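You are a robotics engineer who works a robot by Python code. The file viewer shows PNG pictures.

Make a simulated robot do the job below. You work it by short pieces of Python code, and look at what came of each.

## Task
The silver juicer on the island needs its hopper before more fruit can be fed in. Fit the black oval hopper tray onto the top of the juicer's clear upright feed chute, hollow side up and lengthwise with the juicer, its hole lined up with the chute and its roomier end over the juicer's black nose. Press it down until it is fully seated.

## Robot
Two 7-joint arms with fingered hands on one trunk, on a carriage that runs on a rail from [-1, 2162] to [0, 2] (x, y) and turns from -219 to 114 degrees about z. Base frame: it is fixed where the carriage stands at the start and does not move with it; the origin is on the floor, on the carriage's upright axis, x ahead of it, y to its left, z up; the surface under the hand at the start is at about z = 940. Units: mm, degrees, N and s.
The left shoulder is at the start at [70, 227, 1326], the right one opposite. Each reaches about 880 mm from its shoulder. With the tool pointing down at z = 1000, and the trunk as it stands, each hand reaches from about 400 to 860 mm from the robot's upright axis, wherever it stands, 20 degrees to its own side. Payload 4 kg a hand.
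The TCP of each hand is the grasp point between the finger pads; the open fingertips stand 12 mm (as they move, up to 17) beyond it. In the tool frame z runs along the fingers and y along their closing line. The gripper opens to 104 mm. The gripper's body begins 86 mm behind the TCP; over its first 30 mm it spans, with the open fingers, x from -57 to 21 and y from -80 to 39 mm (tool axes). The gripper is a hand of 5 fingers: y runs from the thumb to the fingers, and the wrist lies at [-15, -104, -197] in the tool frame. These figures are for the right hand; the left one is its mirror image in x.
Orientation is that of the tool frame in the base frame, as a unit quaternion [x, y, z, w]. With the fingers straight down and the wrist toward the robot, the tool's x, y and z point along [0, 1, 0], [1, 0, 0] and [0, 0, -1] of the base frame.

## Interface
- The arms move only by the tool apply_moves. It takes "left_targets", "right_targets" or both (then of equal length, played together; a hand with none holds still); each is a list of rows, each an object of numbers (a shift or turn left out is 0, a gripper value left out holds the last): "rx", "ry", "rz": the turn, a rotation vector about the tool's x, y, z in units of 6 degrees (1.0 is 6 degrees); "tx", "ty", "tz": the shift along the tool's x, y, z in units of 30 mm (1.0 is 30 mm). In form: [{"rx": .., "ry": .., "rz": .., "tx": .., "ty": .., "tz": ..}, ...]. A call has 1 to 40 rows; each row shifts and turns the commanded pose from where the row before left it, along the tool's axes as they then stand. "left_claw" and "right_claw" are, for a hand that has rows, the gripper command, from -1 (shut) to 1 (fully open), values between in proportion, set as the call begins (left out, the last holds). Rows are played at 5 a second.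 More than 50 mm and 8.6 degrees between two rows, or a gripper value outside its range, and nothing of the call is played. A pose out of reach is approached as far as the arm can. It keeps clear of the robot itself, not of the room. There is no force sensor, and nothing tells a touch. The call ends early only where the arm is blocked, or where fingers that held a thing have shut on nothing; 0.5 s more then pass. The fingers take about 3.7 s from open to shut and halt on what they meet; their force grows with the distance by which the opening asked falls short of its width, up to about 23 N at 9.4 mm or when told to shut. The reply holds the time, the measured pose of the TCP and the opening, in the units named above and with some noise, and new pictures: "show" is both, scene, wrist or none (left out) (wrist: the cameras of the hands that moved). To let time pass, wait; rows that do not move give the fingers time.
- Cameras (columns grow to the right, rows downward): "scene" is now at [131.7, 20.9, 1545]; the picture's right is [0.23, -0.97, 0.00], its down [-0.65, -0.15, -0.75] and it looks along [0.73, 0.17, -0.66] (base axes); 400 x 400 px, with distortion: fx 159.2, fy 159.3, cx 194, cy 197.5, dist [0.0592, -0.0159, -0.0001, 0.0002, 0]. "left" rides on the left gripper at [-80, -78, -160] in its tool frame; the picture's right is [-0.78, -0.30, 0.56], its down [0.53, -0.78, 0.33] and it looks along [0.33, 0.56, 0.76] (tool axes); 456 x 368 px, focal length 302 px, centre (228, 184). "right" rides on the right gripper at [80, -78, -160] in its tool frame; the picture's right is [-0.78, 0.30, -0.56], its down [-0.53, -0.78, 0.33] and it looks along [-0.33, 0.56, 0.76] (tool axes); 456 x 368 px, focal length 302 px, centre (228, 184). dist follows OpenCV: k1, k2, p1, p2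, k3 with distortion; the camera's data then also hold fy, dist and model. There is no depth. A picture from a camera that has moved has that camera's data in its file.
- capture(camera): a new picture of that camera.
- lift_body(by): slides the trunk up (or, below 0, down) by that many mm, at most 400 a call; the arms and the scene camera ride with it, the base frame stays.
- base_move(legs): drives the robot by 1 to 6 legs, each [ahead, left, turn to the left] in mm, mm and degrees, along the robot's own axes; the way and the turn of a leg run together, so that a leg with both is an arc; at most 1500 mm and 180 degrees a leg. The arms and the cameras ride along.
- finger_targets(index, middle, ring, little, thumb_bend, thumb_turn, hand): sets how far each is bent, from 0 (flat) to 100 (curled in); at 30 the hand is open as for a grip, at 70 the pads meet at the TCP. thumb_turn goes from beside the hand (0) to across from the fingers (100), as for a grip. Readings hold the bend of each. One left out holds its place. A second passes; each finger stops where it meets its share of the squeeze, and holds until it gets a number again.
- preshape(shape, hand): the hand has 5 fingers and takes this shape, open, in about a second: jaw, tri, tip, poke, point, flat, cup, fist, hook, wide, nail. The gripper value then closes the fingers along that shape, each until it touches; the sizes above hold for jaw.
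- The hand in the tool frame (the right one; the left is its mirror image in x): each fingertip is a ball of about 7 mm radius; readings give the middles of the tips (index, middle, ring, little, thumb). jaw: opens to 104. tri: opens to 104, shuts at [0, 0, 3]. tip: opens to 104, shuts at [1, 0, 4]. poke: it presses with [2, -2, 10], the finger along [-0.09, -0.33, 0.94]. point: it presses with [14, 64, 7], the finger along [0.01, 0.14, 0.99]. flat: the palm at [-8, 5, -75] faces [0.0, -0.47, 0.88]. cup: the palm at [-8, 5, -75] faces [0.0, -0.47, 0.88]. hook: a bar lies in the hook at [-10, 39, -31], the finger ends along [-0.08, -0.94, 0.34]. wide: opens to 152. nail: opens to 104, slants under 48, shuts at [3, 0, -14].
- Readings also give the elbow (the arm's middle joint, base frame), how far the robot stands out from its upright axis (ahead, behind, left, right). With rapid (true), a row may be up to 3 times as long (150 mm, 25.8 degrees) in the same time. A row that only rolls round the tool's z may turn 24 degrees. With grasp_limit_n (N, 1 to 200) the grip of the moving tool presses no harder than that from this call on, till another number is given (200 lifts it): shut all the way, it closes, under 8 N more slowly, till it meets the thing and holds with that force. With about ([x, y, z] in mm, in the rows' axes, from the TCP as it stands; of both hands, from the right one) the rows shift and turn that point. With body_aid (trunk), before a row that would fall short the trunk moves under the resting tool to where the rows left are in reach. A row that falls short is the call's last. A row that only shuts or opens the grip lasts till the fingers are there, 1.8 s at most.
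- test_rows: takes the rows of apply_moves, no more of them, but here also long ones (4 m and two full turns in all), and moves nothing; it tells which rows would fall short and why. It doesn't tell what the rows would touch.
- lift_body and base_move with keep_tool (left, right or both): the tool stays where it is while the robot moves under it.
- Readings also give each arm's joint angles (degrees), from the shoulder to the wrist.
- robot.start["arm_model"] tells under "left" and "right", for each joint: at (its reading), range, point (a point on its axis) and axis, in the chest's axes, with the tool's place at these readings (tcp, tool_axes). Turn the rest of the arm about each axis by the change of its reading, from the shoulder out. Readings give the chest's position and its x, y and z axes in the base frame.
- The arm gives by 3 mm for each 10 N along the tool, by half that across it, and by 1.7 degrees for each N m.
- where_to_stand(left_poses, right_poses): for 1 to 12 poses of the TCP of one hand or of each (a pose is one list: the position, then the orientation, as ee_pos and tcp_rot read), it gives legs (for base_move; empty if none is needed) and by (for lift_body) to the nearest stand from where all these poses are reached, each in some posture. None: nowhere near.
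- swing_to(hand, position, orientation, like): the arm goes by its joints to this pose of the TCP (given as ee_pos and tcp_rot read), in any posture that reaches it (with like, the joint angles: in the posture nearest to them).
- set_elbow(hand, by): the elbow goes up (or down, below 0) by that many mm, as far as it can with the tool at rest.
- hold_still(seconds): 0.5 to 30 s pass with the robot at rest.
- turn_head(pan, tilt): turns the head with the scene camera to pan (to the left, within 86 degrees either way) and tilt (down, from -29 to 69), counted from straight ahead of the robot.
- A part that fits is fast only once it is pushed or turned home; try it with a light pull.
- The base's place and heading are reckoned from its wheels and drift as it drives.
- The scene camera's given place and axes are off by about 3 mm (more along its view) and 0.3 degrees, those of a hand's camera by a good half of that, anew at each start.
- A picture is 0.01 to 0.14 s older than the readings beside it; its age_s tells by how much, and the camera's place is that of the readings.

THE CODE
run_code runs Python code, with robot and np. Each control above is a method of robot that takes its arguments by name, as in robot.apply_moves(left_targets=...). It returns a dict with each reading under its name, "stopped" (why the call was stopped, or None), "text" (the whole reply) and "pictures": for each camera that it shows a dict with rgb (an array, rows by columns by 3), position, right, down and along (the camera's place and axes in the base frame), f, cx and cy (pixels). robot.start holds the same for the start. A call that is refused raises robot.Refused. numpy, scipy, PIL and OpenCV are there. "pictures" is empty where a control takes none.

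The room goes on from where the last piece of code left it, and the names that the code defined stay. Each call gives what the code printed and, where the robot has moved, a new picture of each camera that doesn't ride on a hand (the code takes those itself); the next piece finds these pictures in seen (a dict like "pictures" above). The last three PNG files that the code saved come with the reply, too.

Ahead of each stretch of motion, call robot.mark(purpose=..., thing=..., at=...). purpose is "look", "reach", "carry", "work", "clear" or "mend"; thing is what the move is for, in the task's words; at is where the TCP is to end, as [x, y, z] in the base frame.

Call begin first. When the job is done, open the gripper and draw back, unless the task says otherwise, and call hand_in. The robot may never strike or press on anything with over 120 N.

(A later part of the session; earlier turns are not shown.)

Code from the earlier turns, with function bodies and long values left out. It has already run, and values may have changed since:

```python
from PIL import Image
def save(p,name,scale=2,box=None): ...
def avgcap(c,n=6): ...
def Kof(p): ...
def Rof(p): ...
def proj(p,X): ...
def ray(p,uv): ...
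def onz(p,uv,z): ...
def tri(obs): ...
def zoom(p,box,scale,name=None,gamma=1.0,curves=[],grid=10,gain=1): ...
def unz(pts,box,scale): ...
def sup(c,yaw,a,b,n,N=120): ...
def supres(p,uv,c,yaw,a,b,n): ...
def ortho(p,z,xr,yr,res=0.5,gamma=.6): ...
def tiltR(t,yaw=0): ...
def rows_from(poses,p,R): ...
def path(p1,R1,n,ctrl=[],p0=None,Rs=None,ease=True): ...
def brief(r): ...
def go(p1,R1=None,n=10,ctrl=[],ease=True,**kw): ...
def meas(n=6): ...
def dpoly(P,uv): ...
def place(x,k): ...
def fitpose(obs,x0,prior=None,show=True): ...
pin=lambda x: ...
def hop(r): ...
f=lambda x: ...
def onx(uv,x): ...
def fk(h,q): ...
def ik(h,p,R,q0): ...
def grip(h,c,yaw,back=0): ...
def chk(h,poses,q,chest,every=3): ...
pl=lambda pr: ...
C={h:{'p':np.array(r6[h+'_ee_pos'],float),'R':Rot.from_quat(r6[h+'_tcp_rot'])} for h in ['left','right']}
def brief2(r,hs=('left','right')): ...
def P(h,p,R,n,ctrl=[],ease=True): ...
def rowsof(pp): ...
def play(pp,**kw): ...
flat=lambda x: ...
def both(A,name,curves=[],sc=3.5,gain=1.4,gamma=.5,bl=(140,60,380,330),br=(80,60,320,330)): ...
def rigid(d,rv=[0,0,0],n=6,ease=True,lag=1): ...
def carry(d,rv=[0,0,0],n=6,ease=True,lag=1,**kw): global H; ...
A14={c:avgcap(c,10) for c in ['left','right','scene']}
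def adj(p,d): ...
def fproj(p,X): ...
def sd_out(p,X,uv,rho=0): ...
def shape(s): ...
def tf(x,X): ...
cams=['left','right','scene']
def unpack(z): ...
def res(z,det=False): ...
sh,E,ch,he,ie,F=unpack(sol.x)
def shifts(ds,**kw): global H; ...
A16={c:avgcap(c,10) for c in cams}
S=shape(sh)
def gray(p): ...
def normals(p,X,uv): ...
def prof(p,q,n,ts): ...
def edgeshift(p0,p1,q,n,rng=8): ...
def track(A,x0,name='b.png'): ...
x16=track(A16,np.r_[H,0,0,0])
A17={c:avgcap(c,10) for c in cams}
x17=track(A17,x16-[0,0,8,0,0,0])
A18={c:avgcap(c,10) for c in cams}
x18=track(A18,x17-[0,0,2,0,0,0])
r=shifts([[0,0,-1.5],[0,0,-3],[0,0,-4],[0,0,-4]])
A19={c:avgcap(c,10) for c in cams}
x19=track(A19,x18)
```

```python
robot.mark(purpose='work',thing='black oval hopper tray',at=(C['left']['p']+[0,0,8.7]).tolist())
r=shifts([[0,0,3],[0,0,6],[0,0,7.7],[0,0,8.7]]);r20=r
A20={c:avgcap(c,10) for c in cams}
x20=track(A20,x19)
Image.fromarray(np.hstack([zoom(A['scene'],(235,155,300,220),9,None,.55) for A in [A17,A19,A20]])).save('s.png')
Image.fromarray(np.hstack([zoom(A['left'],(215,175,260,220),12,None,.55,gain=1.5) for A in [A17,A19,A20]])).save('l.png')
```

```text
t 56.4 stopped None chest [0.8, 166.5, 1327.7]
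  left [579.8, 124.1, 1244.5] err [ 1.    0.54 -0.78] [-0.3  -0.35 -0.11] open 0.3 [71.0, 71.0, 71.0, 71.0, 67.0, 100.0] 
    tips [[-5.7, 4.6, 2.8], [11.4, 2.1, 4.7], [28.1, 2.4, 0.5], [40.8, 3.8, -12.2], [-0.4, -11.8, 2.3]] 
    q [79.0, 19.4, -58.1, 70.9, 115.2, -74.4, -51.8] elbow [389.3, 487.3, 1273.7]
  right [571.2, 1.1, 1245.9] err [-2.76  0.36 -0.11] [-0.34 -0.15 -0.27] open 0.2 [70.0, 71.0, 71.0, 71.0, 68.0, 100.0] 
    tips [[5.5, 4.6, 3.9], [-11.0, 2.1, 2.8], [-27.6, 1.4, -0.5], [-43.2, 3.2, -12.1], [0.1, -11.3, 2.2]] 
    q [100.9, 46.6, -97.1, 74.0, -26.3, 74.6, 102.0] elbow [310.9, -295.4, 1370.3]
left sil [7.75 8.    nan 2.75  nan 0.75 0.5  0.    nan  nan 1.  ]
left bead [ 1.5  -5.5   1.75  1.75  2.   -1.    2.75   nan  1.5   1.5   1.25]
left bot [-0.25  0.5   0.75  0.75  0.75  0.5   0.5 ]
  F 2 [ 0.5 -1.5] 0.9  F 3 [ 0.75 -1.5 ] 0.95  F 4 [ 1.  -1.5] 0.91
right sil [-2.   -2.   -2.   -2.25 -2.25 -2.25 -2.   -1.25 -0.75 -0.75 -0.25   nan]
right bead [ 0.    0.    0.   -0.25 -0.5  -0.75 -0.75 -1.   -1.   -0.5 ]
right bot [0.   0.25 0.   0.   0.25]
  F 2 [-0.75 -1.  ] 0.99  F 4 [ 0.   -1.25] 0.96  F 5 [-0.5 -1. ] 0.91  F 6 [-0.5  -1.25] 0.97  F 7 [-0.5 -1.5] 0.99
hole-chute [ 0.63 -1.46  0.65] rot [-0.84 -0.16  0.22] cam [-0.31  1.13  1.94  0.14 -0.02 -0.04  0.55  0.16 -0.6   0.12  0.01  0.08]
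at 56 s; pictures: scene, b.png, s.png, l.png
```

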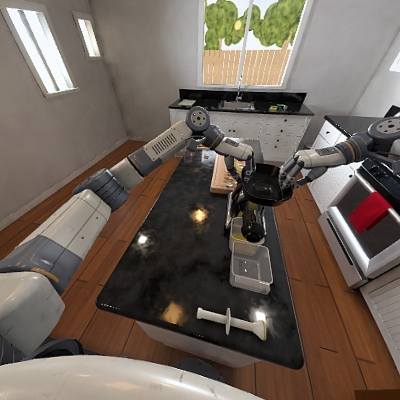

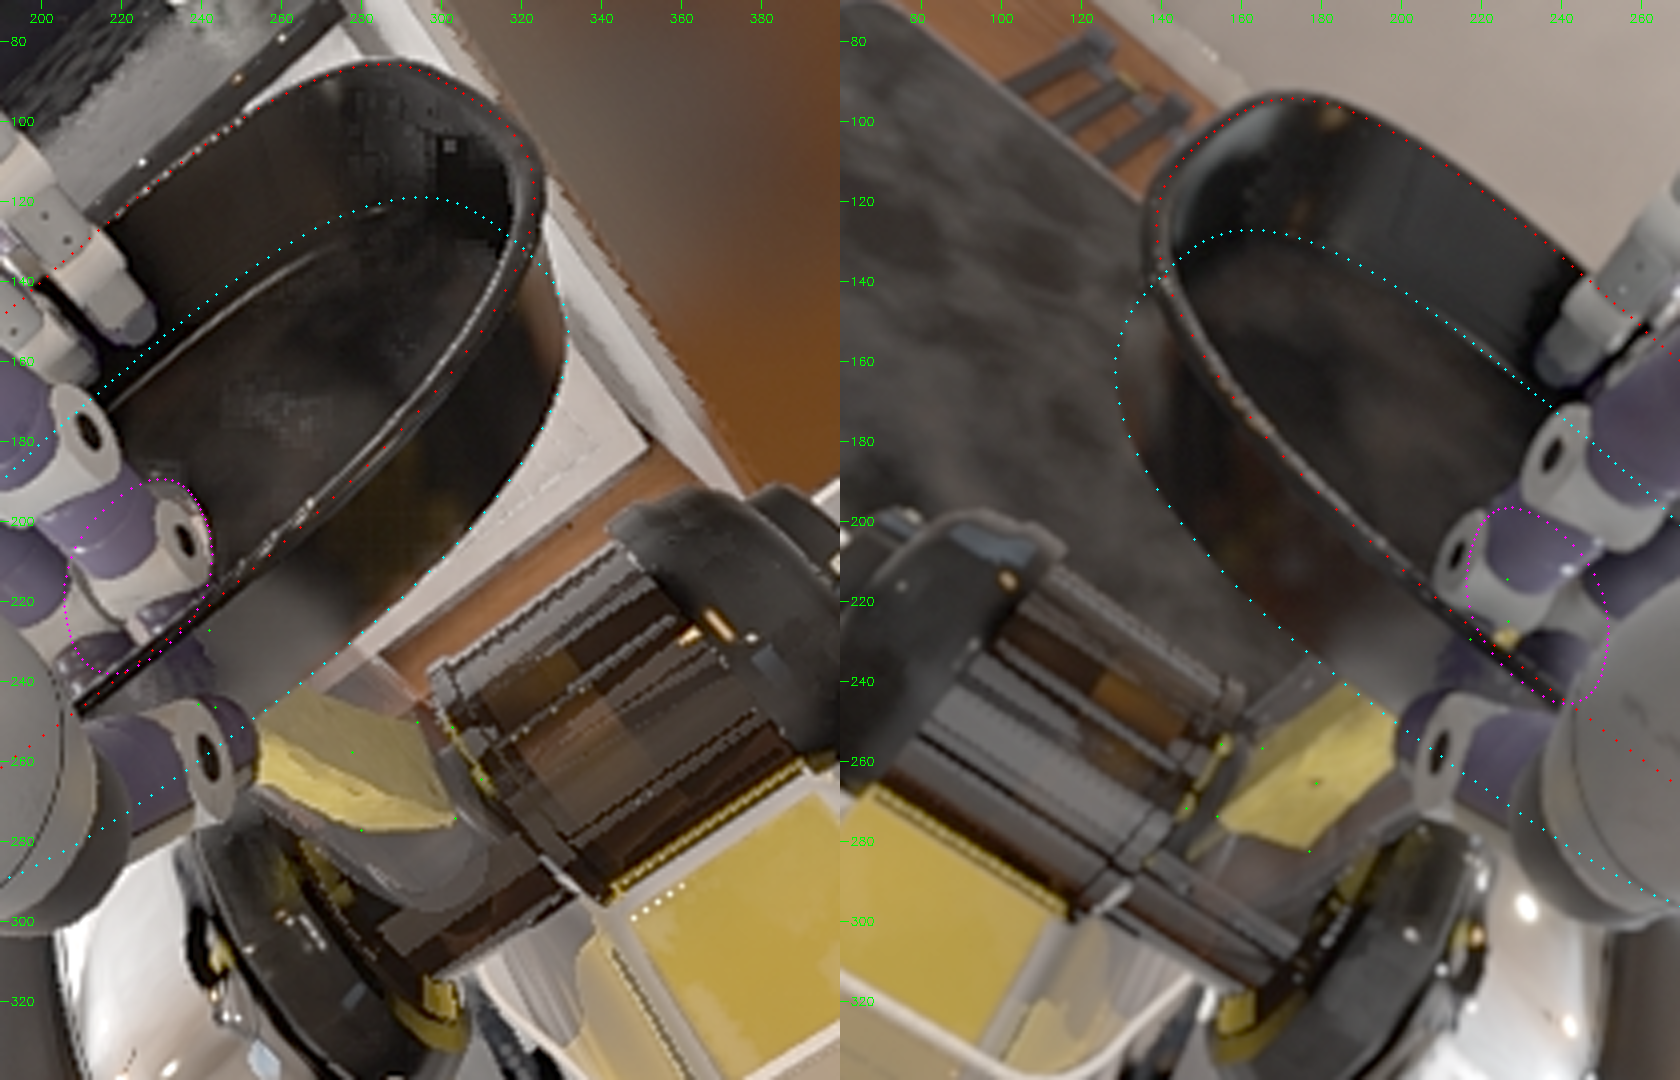

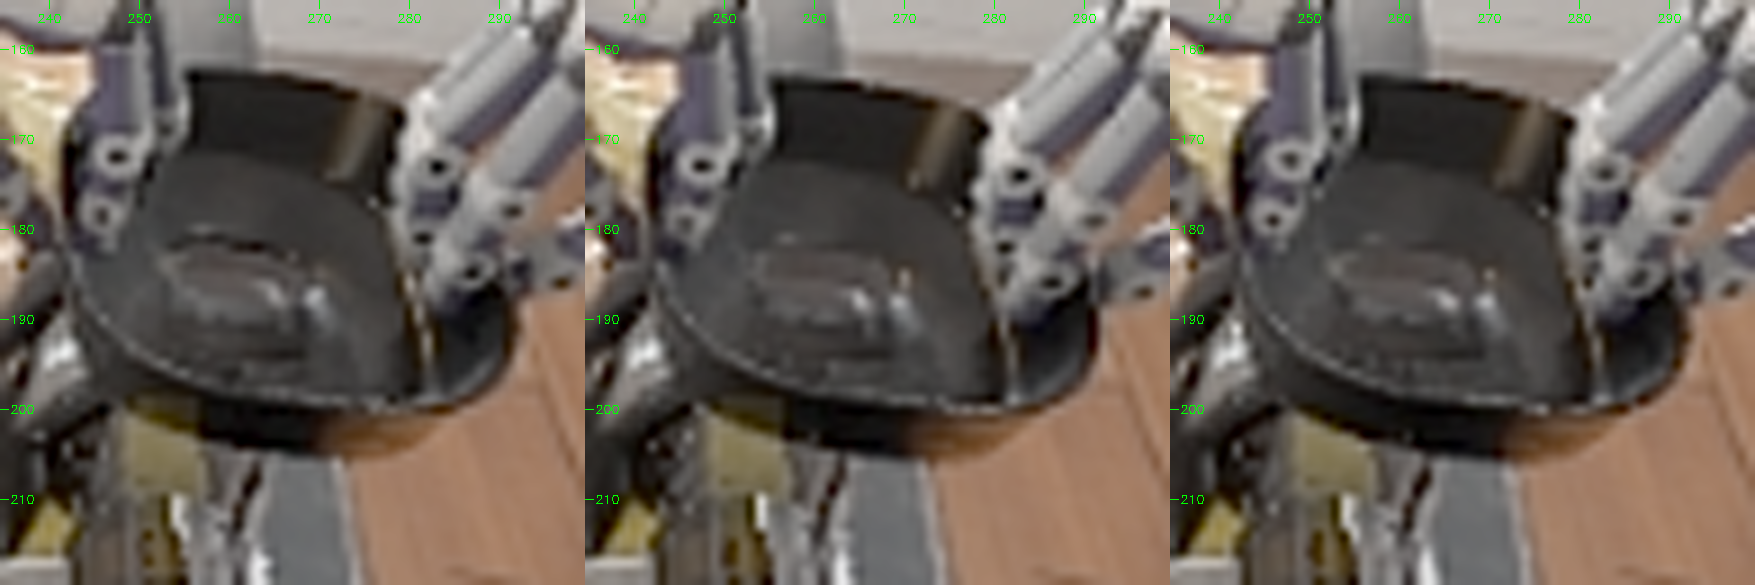

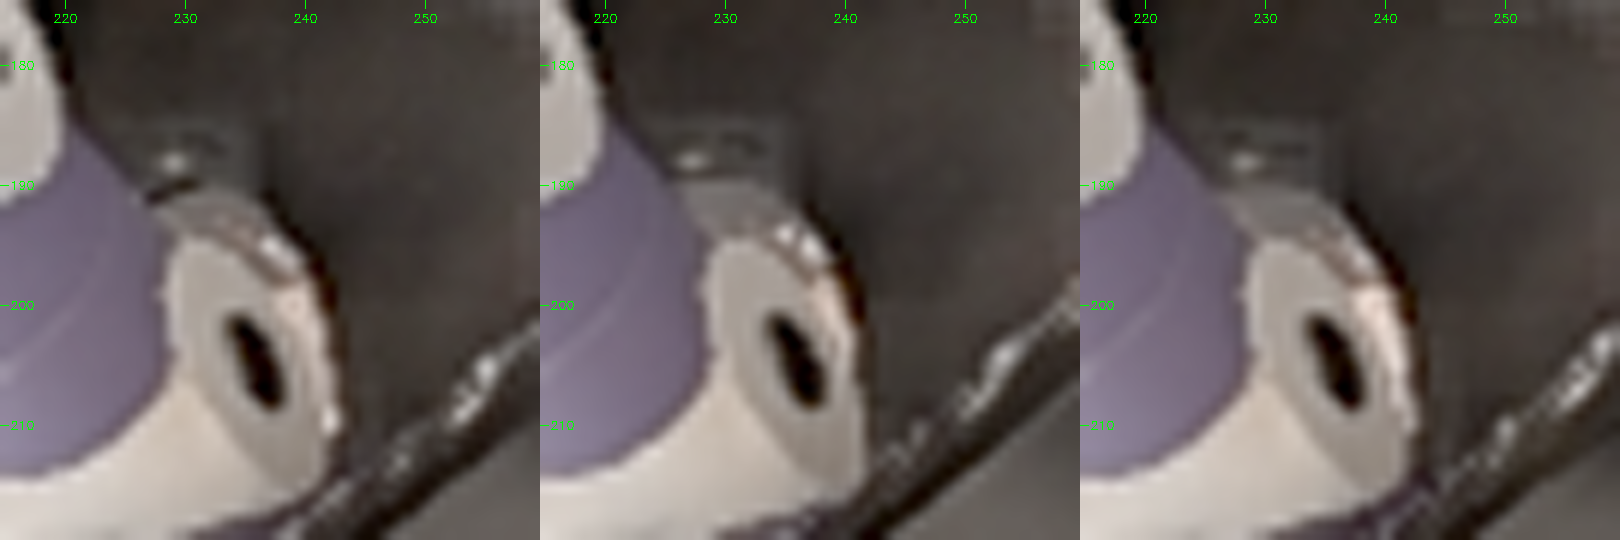

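```python
ends={'left':C['left']['p']+[-50,110,150],'right':C['right']['p']+[-50,-70,150]}
robot.mark(purpose='clear',thing='black oval hopper tray',at=ends['left'].tolist())
r=shifts([[0,0,-1.5]]+[[0,0,-2]]*5,left_claw=-0.35,right_claw=-0.35)
assert r['left_opening']>24 and r['right_opening']>24
pp={h:P(h,C[h]['p']-C[h]['R'].apply([0,0,55]),C[h]['R'],5) for h in C}
r=play(pp);r21=r
A21={c:avgcap(c,8) for c in cams}
Ab={c:adj(A21[c],he[i]) for i,c in enumerate(cams)}
both(Ab,'b.png',[tf(x20,S[k])[::2] for k in ['bead','bot']],bl=(170,90,400,340),br=(60,90,290,340),sc=3.8,gamma=.6,gain=1.2)
print(robot.test_rows(**rowsof({h:P(h,ends[h],C[h]['R'],10) for h in C}))['text'])
```

```text
t 58.4 stopped None chest [-0.3, 166.6, 1327.8]
  left [580.7, 125.4, 1245.8] err [1.9  1.84 2.52] [-0.41 -0.34 -0.11] open 34.2 [57.0, 57.0, 58.0, 57.0, 56.0, 100.0] 
    tips [[-5.9, 23.5, 4.0], [11.9, 24.7, 4.0], [27.1, 24.3, 0.5], [43.3, 26.5, -12.0], [0.4, -24.0, 2.4]] 
    q [78.9, 19.5, -58.0, 71.0, 115.2, -74.3, -51.8] elbow [394.7, 488.1, 1274.8]
  right [571.5, 1.7, 1244.1] err [-2.46  0.96  0.09] [-0.22 -0.17 -0.16] open 33.7 [57.0, 57.0, 57.0, 57.0, 56.0, 100.0] 
    tips [[5.8, 24.1, 5.3], [-10.9, 23.8, 4.3], [-27.5, 24.2, 0.1], [-43.2, 25.2, -11.9], [-0.4, -23.8, 3.6]] 
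    q [100.7, 46.7, -97.1, 74.1, -26.3, 74.5, 101.8] elbow [315.3, -292.4, 1369.6]
t 59.8 stopped None chest [-0.2, 166.5, 1328.3]
  left [581.7, 144.1, 1296.6] err [0.37 0.61 2.12] [-0.41 -0.34 -0.11] open 34.2 [57.0, 57.0, 58.0, 57.0, 56.0, 100.0] 
    tips [[-5.9, 23.5, 4.0], [11.9, 24.7, 4.0], [27.1, 24.3, 0.5], [43.3, 26.5, -12.0], [0.4, -24.0, 2.4]] 
    q [84.0, 20.2, -56.5, 68.3, 117.9, -78.7, -50.3] elbow [396.0, 492.2, 1306.4]
  right [573.8, -20.2, 1293.9] err [-2.29 -0.1  -0.96] [-0.22 -0.17 -0.16] open 33.7 [57.0, 57.0, 57.0, 57.0, 56.0, 100.0] 
    tips [[5.8, 24.1, 5.3], [-10.9, 23.8, 4.3], [-27.5, 24.2, 0.1], [-43.2, 25.2, -11.9], [-0.4, -23.8, 3.6]] 
    q [104.7, 46.3, -95.6, 69.1, -25.5, 81.2, 104.3] elbow [310.4, -291.8, 1388.1]
every row is in reach
left fingertips at the last pose, as now bent (base frame): [[519.0, 213.0, 1401.0], [536.0, 211.0, 1402.0], [552.0, 210.0, 1406.0], [568.0, 210.0, 1418.0], [533.0, 258.0, 1384.0]]
right fingertips at the last pose, as now bent (base frame): [[512.0, -46.0, 1401.0], [529.0, -43.0, 1402.0], [545.0, -43.0, 1406.0], [561.0, -43.0, 1418.0], [524.0, -90.0, 1384.0]]
at 60 s; pictures: scene, b.png
```

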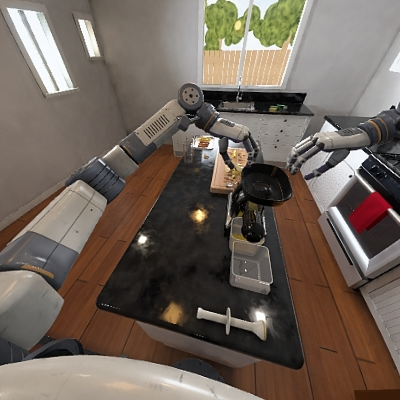

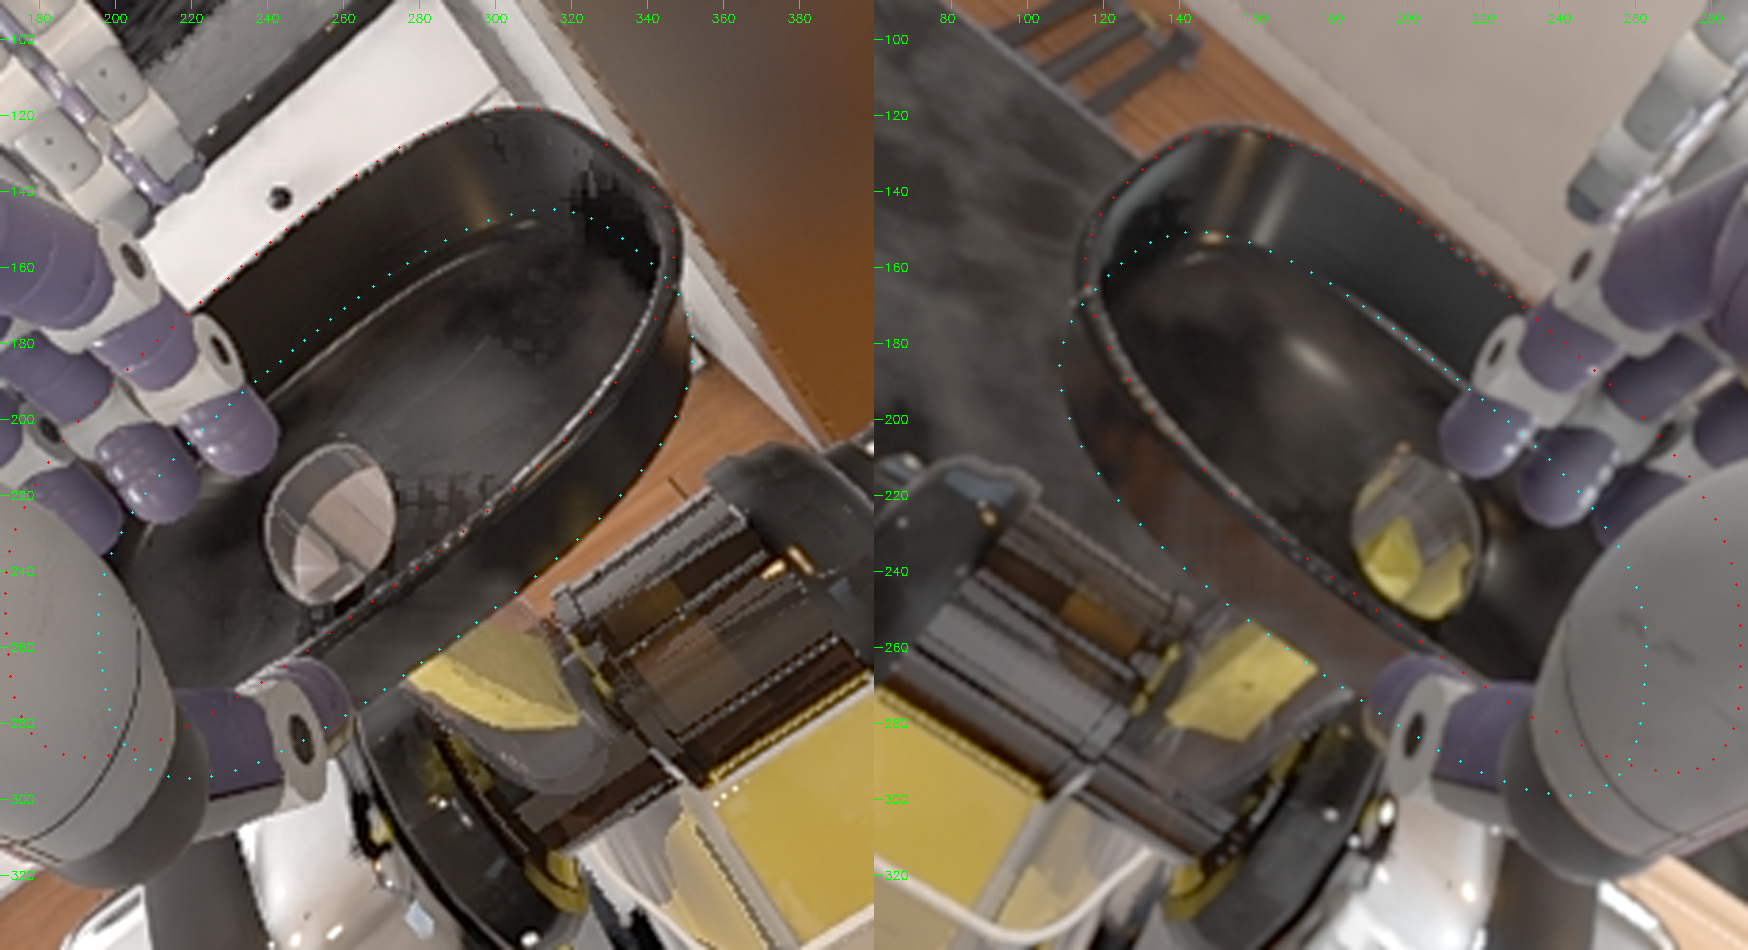

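```python
r=play({h:P(h,ends[h],C[h]['R'],12) for h in C},left_claw=1,right_claw=1)
A22={c:avgcap(c,8) for c in cams}
Ab={c:adj(A22[c],he[i]) for i,c in enumerate(cams)}
both(Ab,'b.png',[tf(x19,S['bead'])[::2]],bl=(160,60,400,340),br=(60,60,300,340),sc=3.6,gamma=.6,gain=1.2)
Image.fromarray(np.hstack([zoom(A['scene'],(160,125,320,340),4.5,None,.65,grid=0) for A in [A14,A22]])).save('s.png')
```

```text
t 62.7 stopped None chest [-0.6, 165.6, 1328.9]
  left [528.7, 236.0, 1396.6] err [-0.1   2.44  1.32] [-0.41 -0.34 -0.11] open 95.4 [31.0, 30.0, 30.0, 31.0, 34.0, 97.0] 
    tips [[-7.2, 58.7, 3.3], [10.4, 59.0, 3.8], [26.2, 59.1, 0.4], [42.5, 56.0, -18.9], [-1.1, -59.3, 0.9]] 
    q [90.2, 31.8, -50.0, 77.5, 125.0, -87.4, -41.4] elbow [366.0, 554.6, 1340.0]
  right [520.2, -69.1, 1396.1] err [-3.76  0.16  0.09] [-0.22 -0.17 -0.16] open 97.8 [31.0, 30.0, 30.0, 34.0, 34.0, 98.0] 
    tips [[6.3, 56.8, 3.1], [-11.4, 59.1, 3.6], [-27.5, 58.5, 0.7], [-42.2, 54.3, -17.1], [0.2, -59.8, 2.0]] 
    q [116.0, 52.7, -94.4, 71.1, -23.1, 90.4, 112.7] elbow [268.2, -316.7, 1425.3]
at 67 s; pictures: scene, b.png, s.png
```

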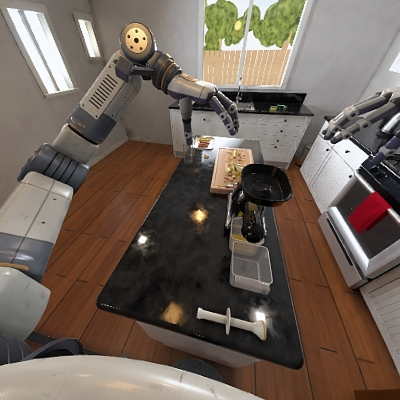

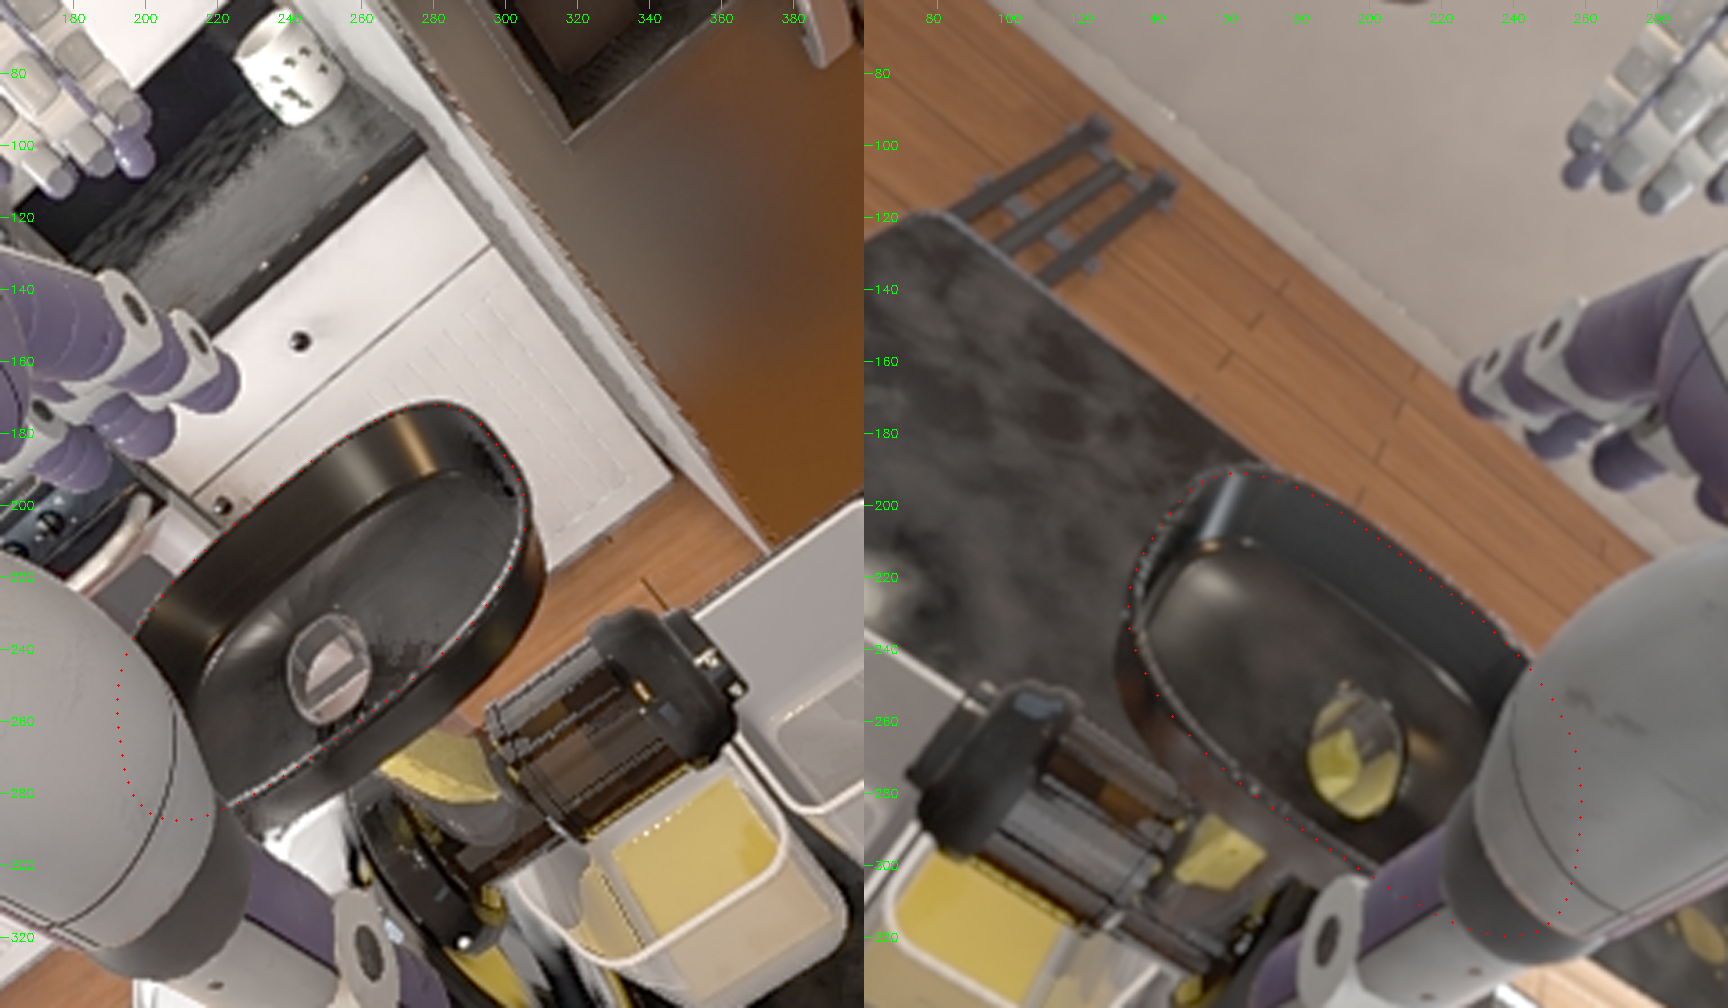

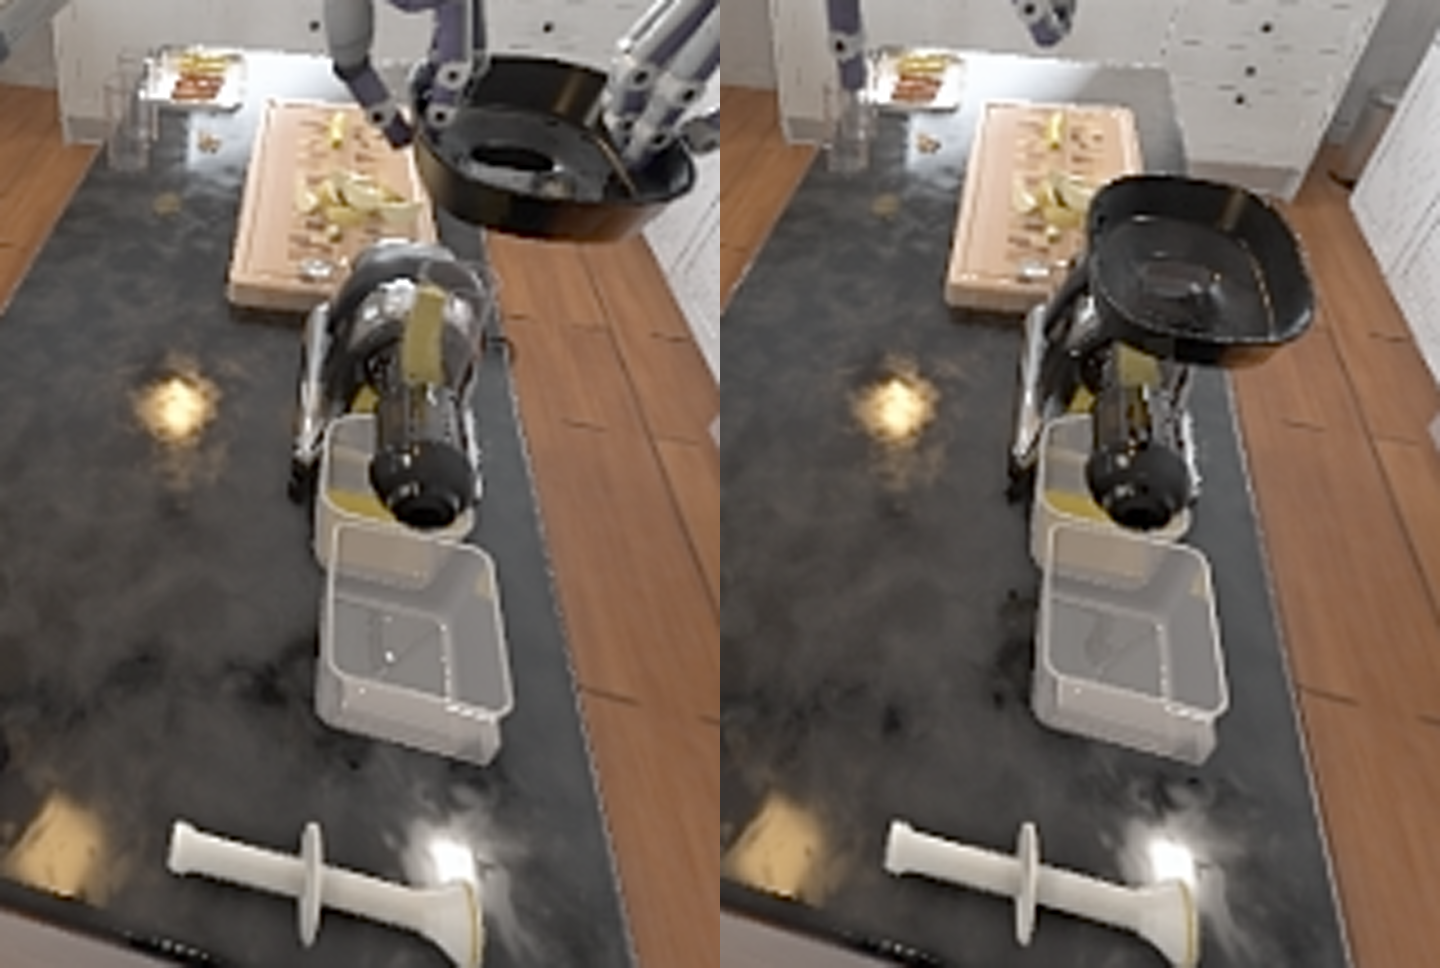

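Request:
hand_in()

```text
Handed in.
```

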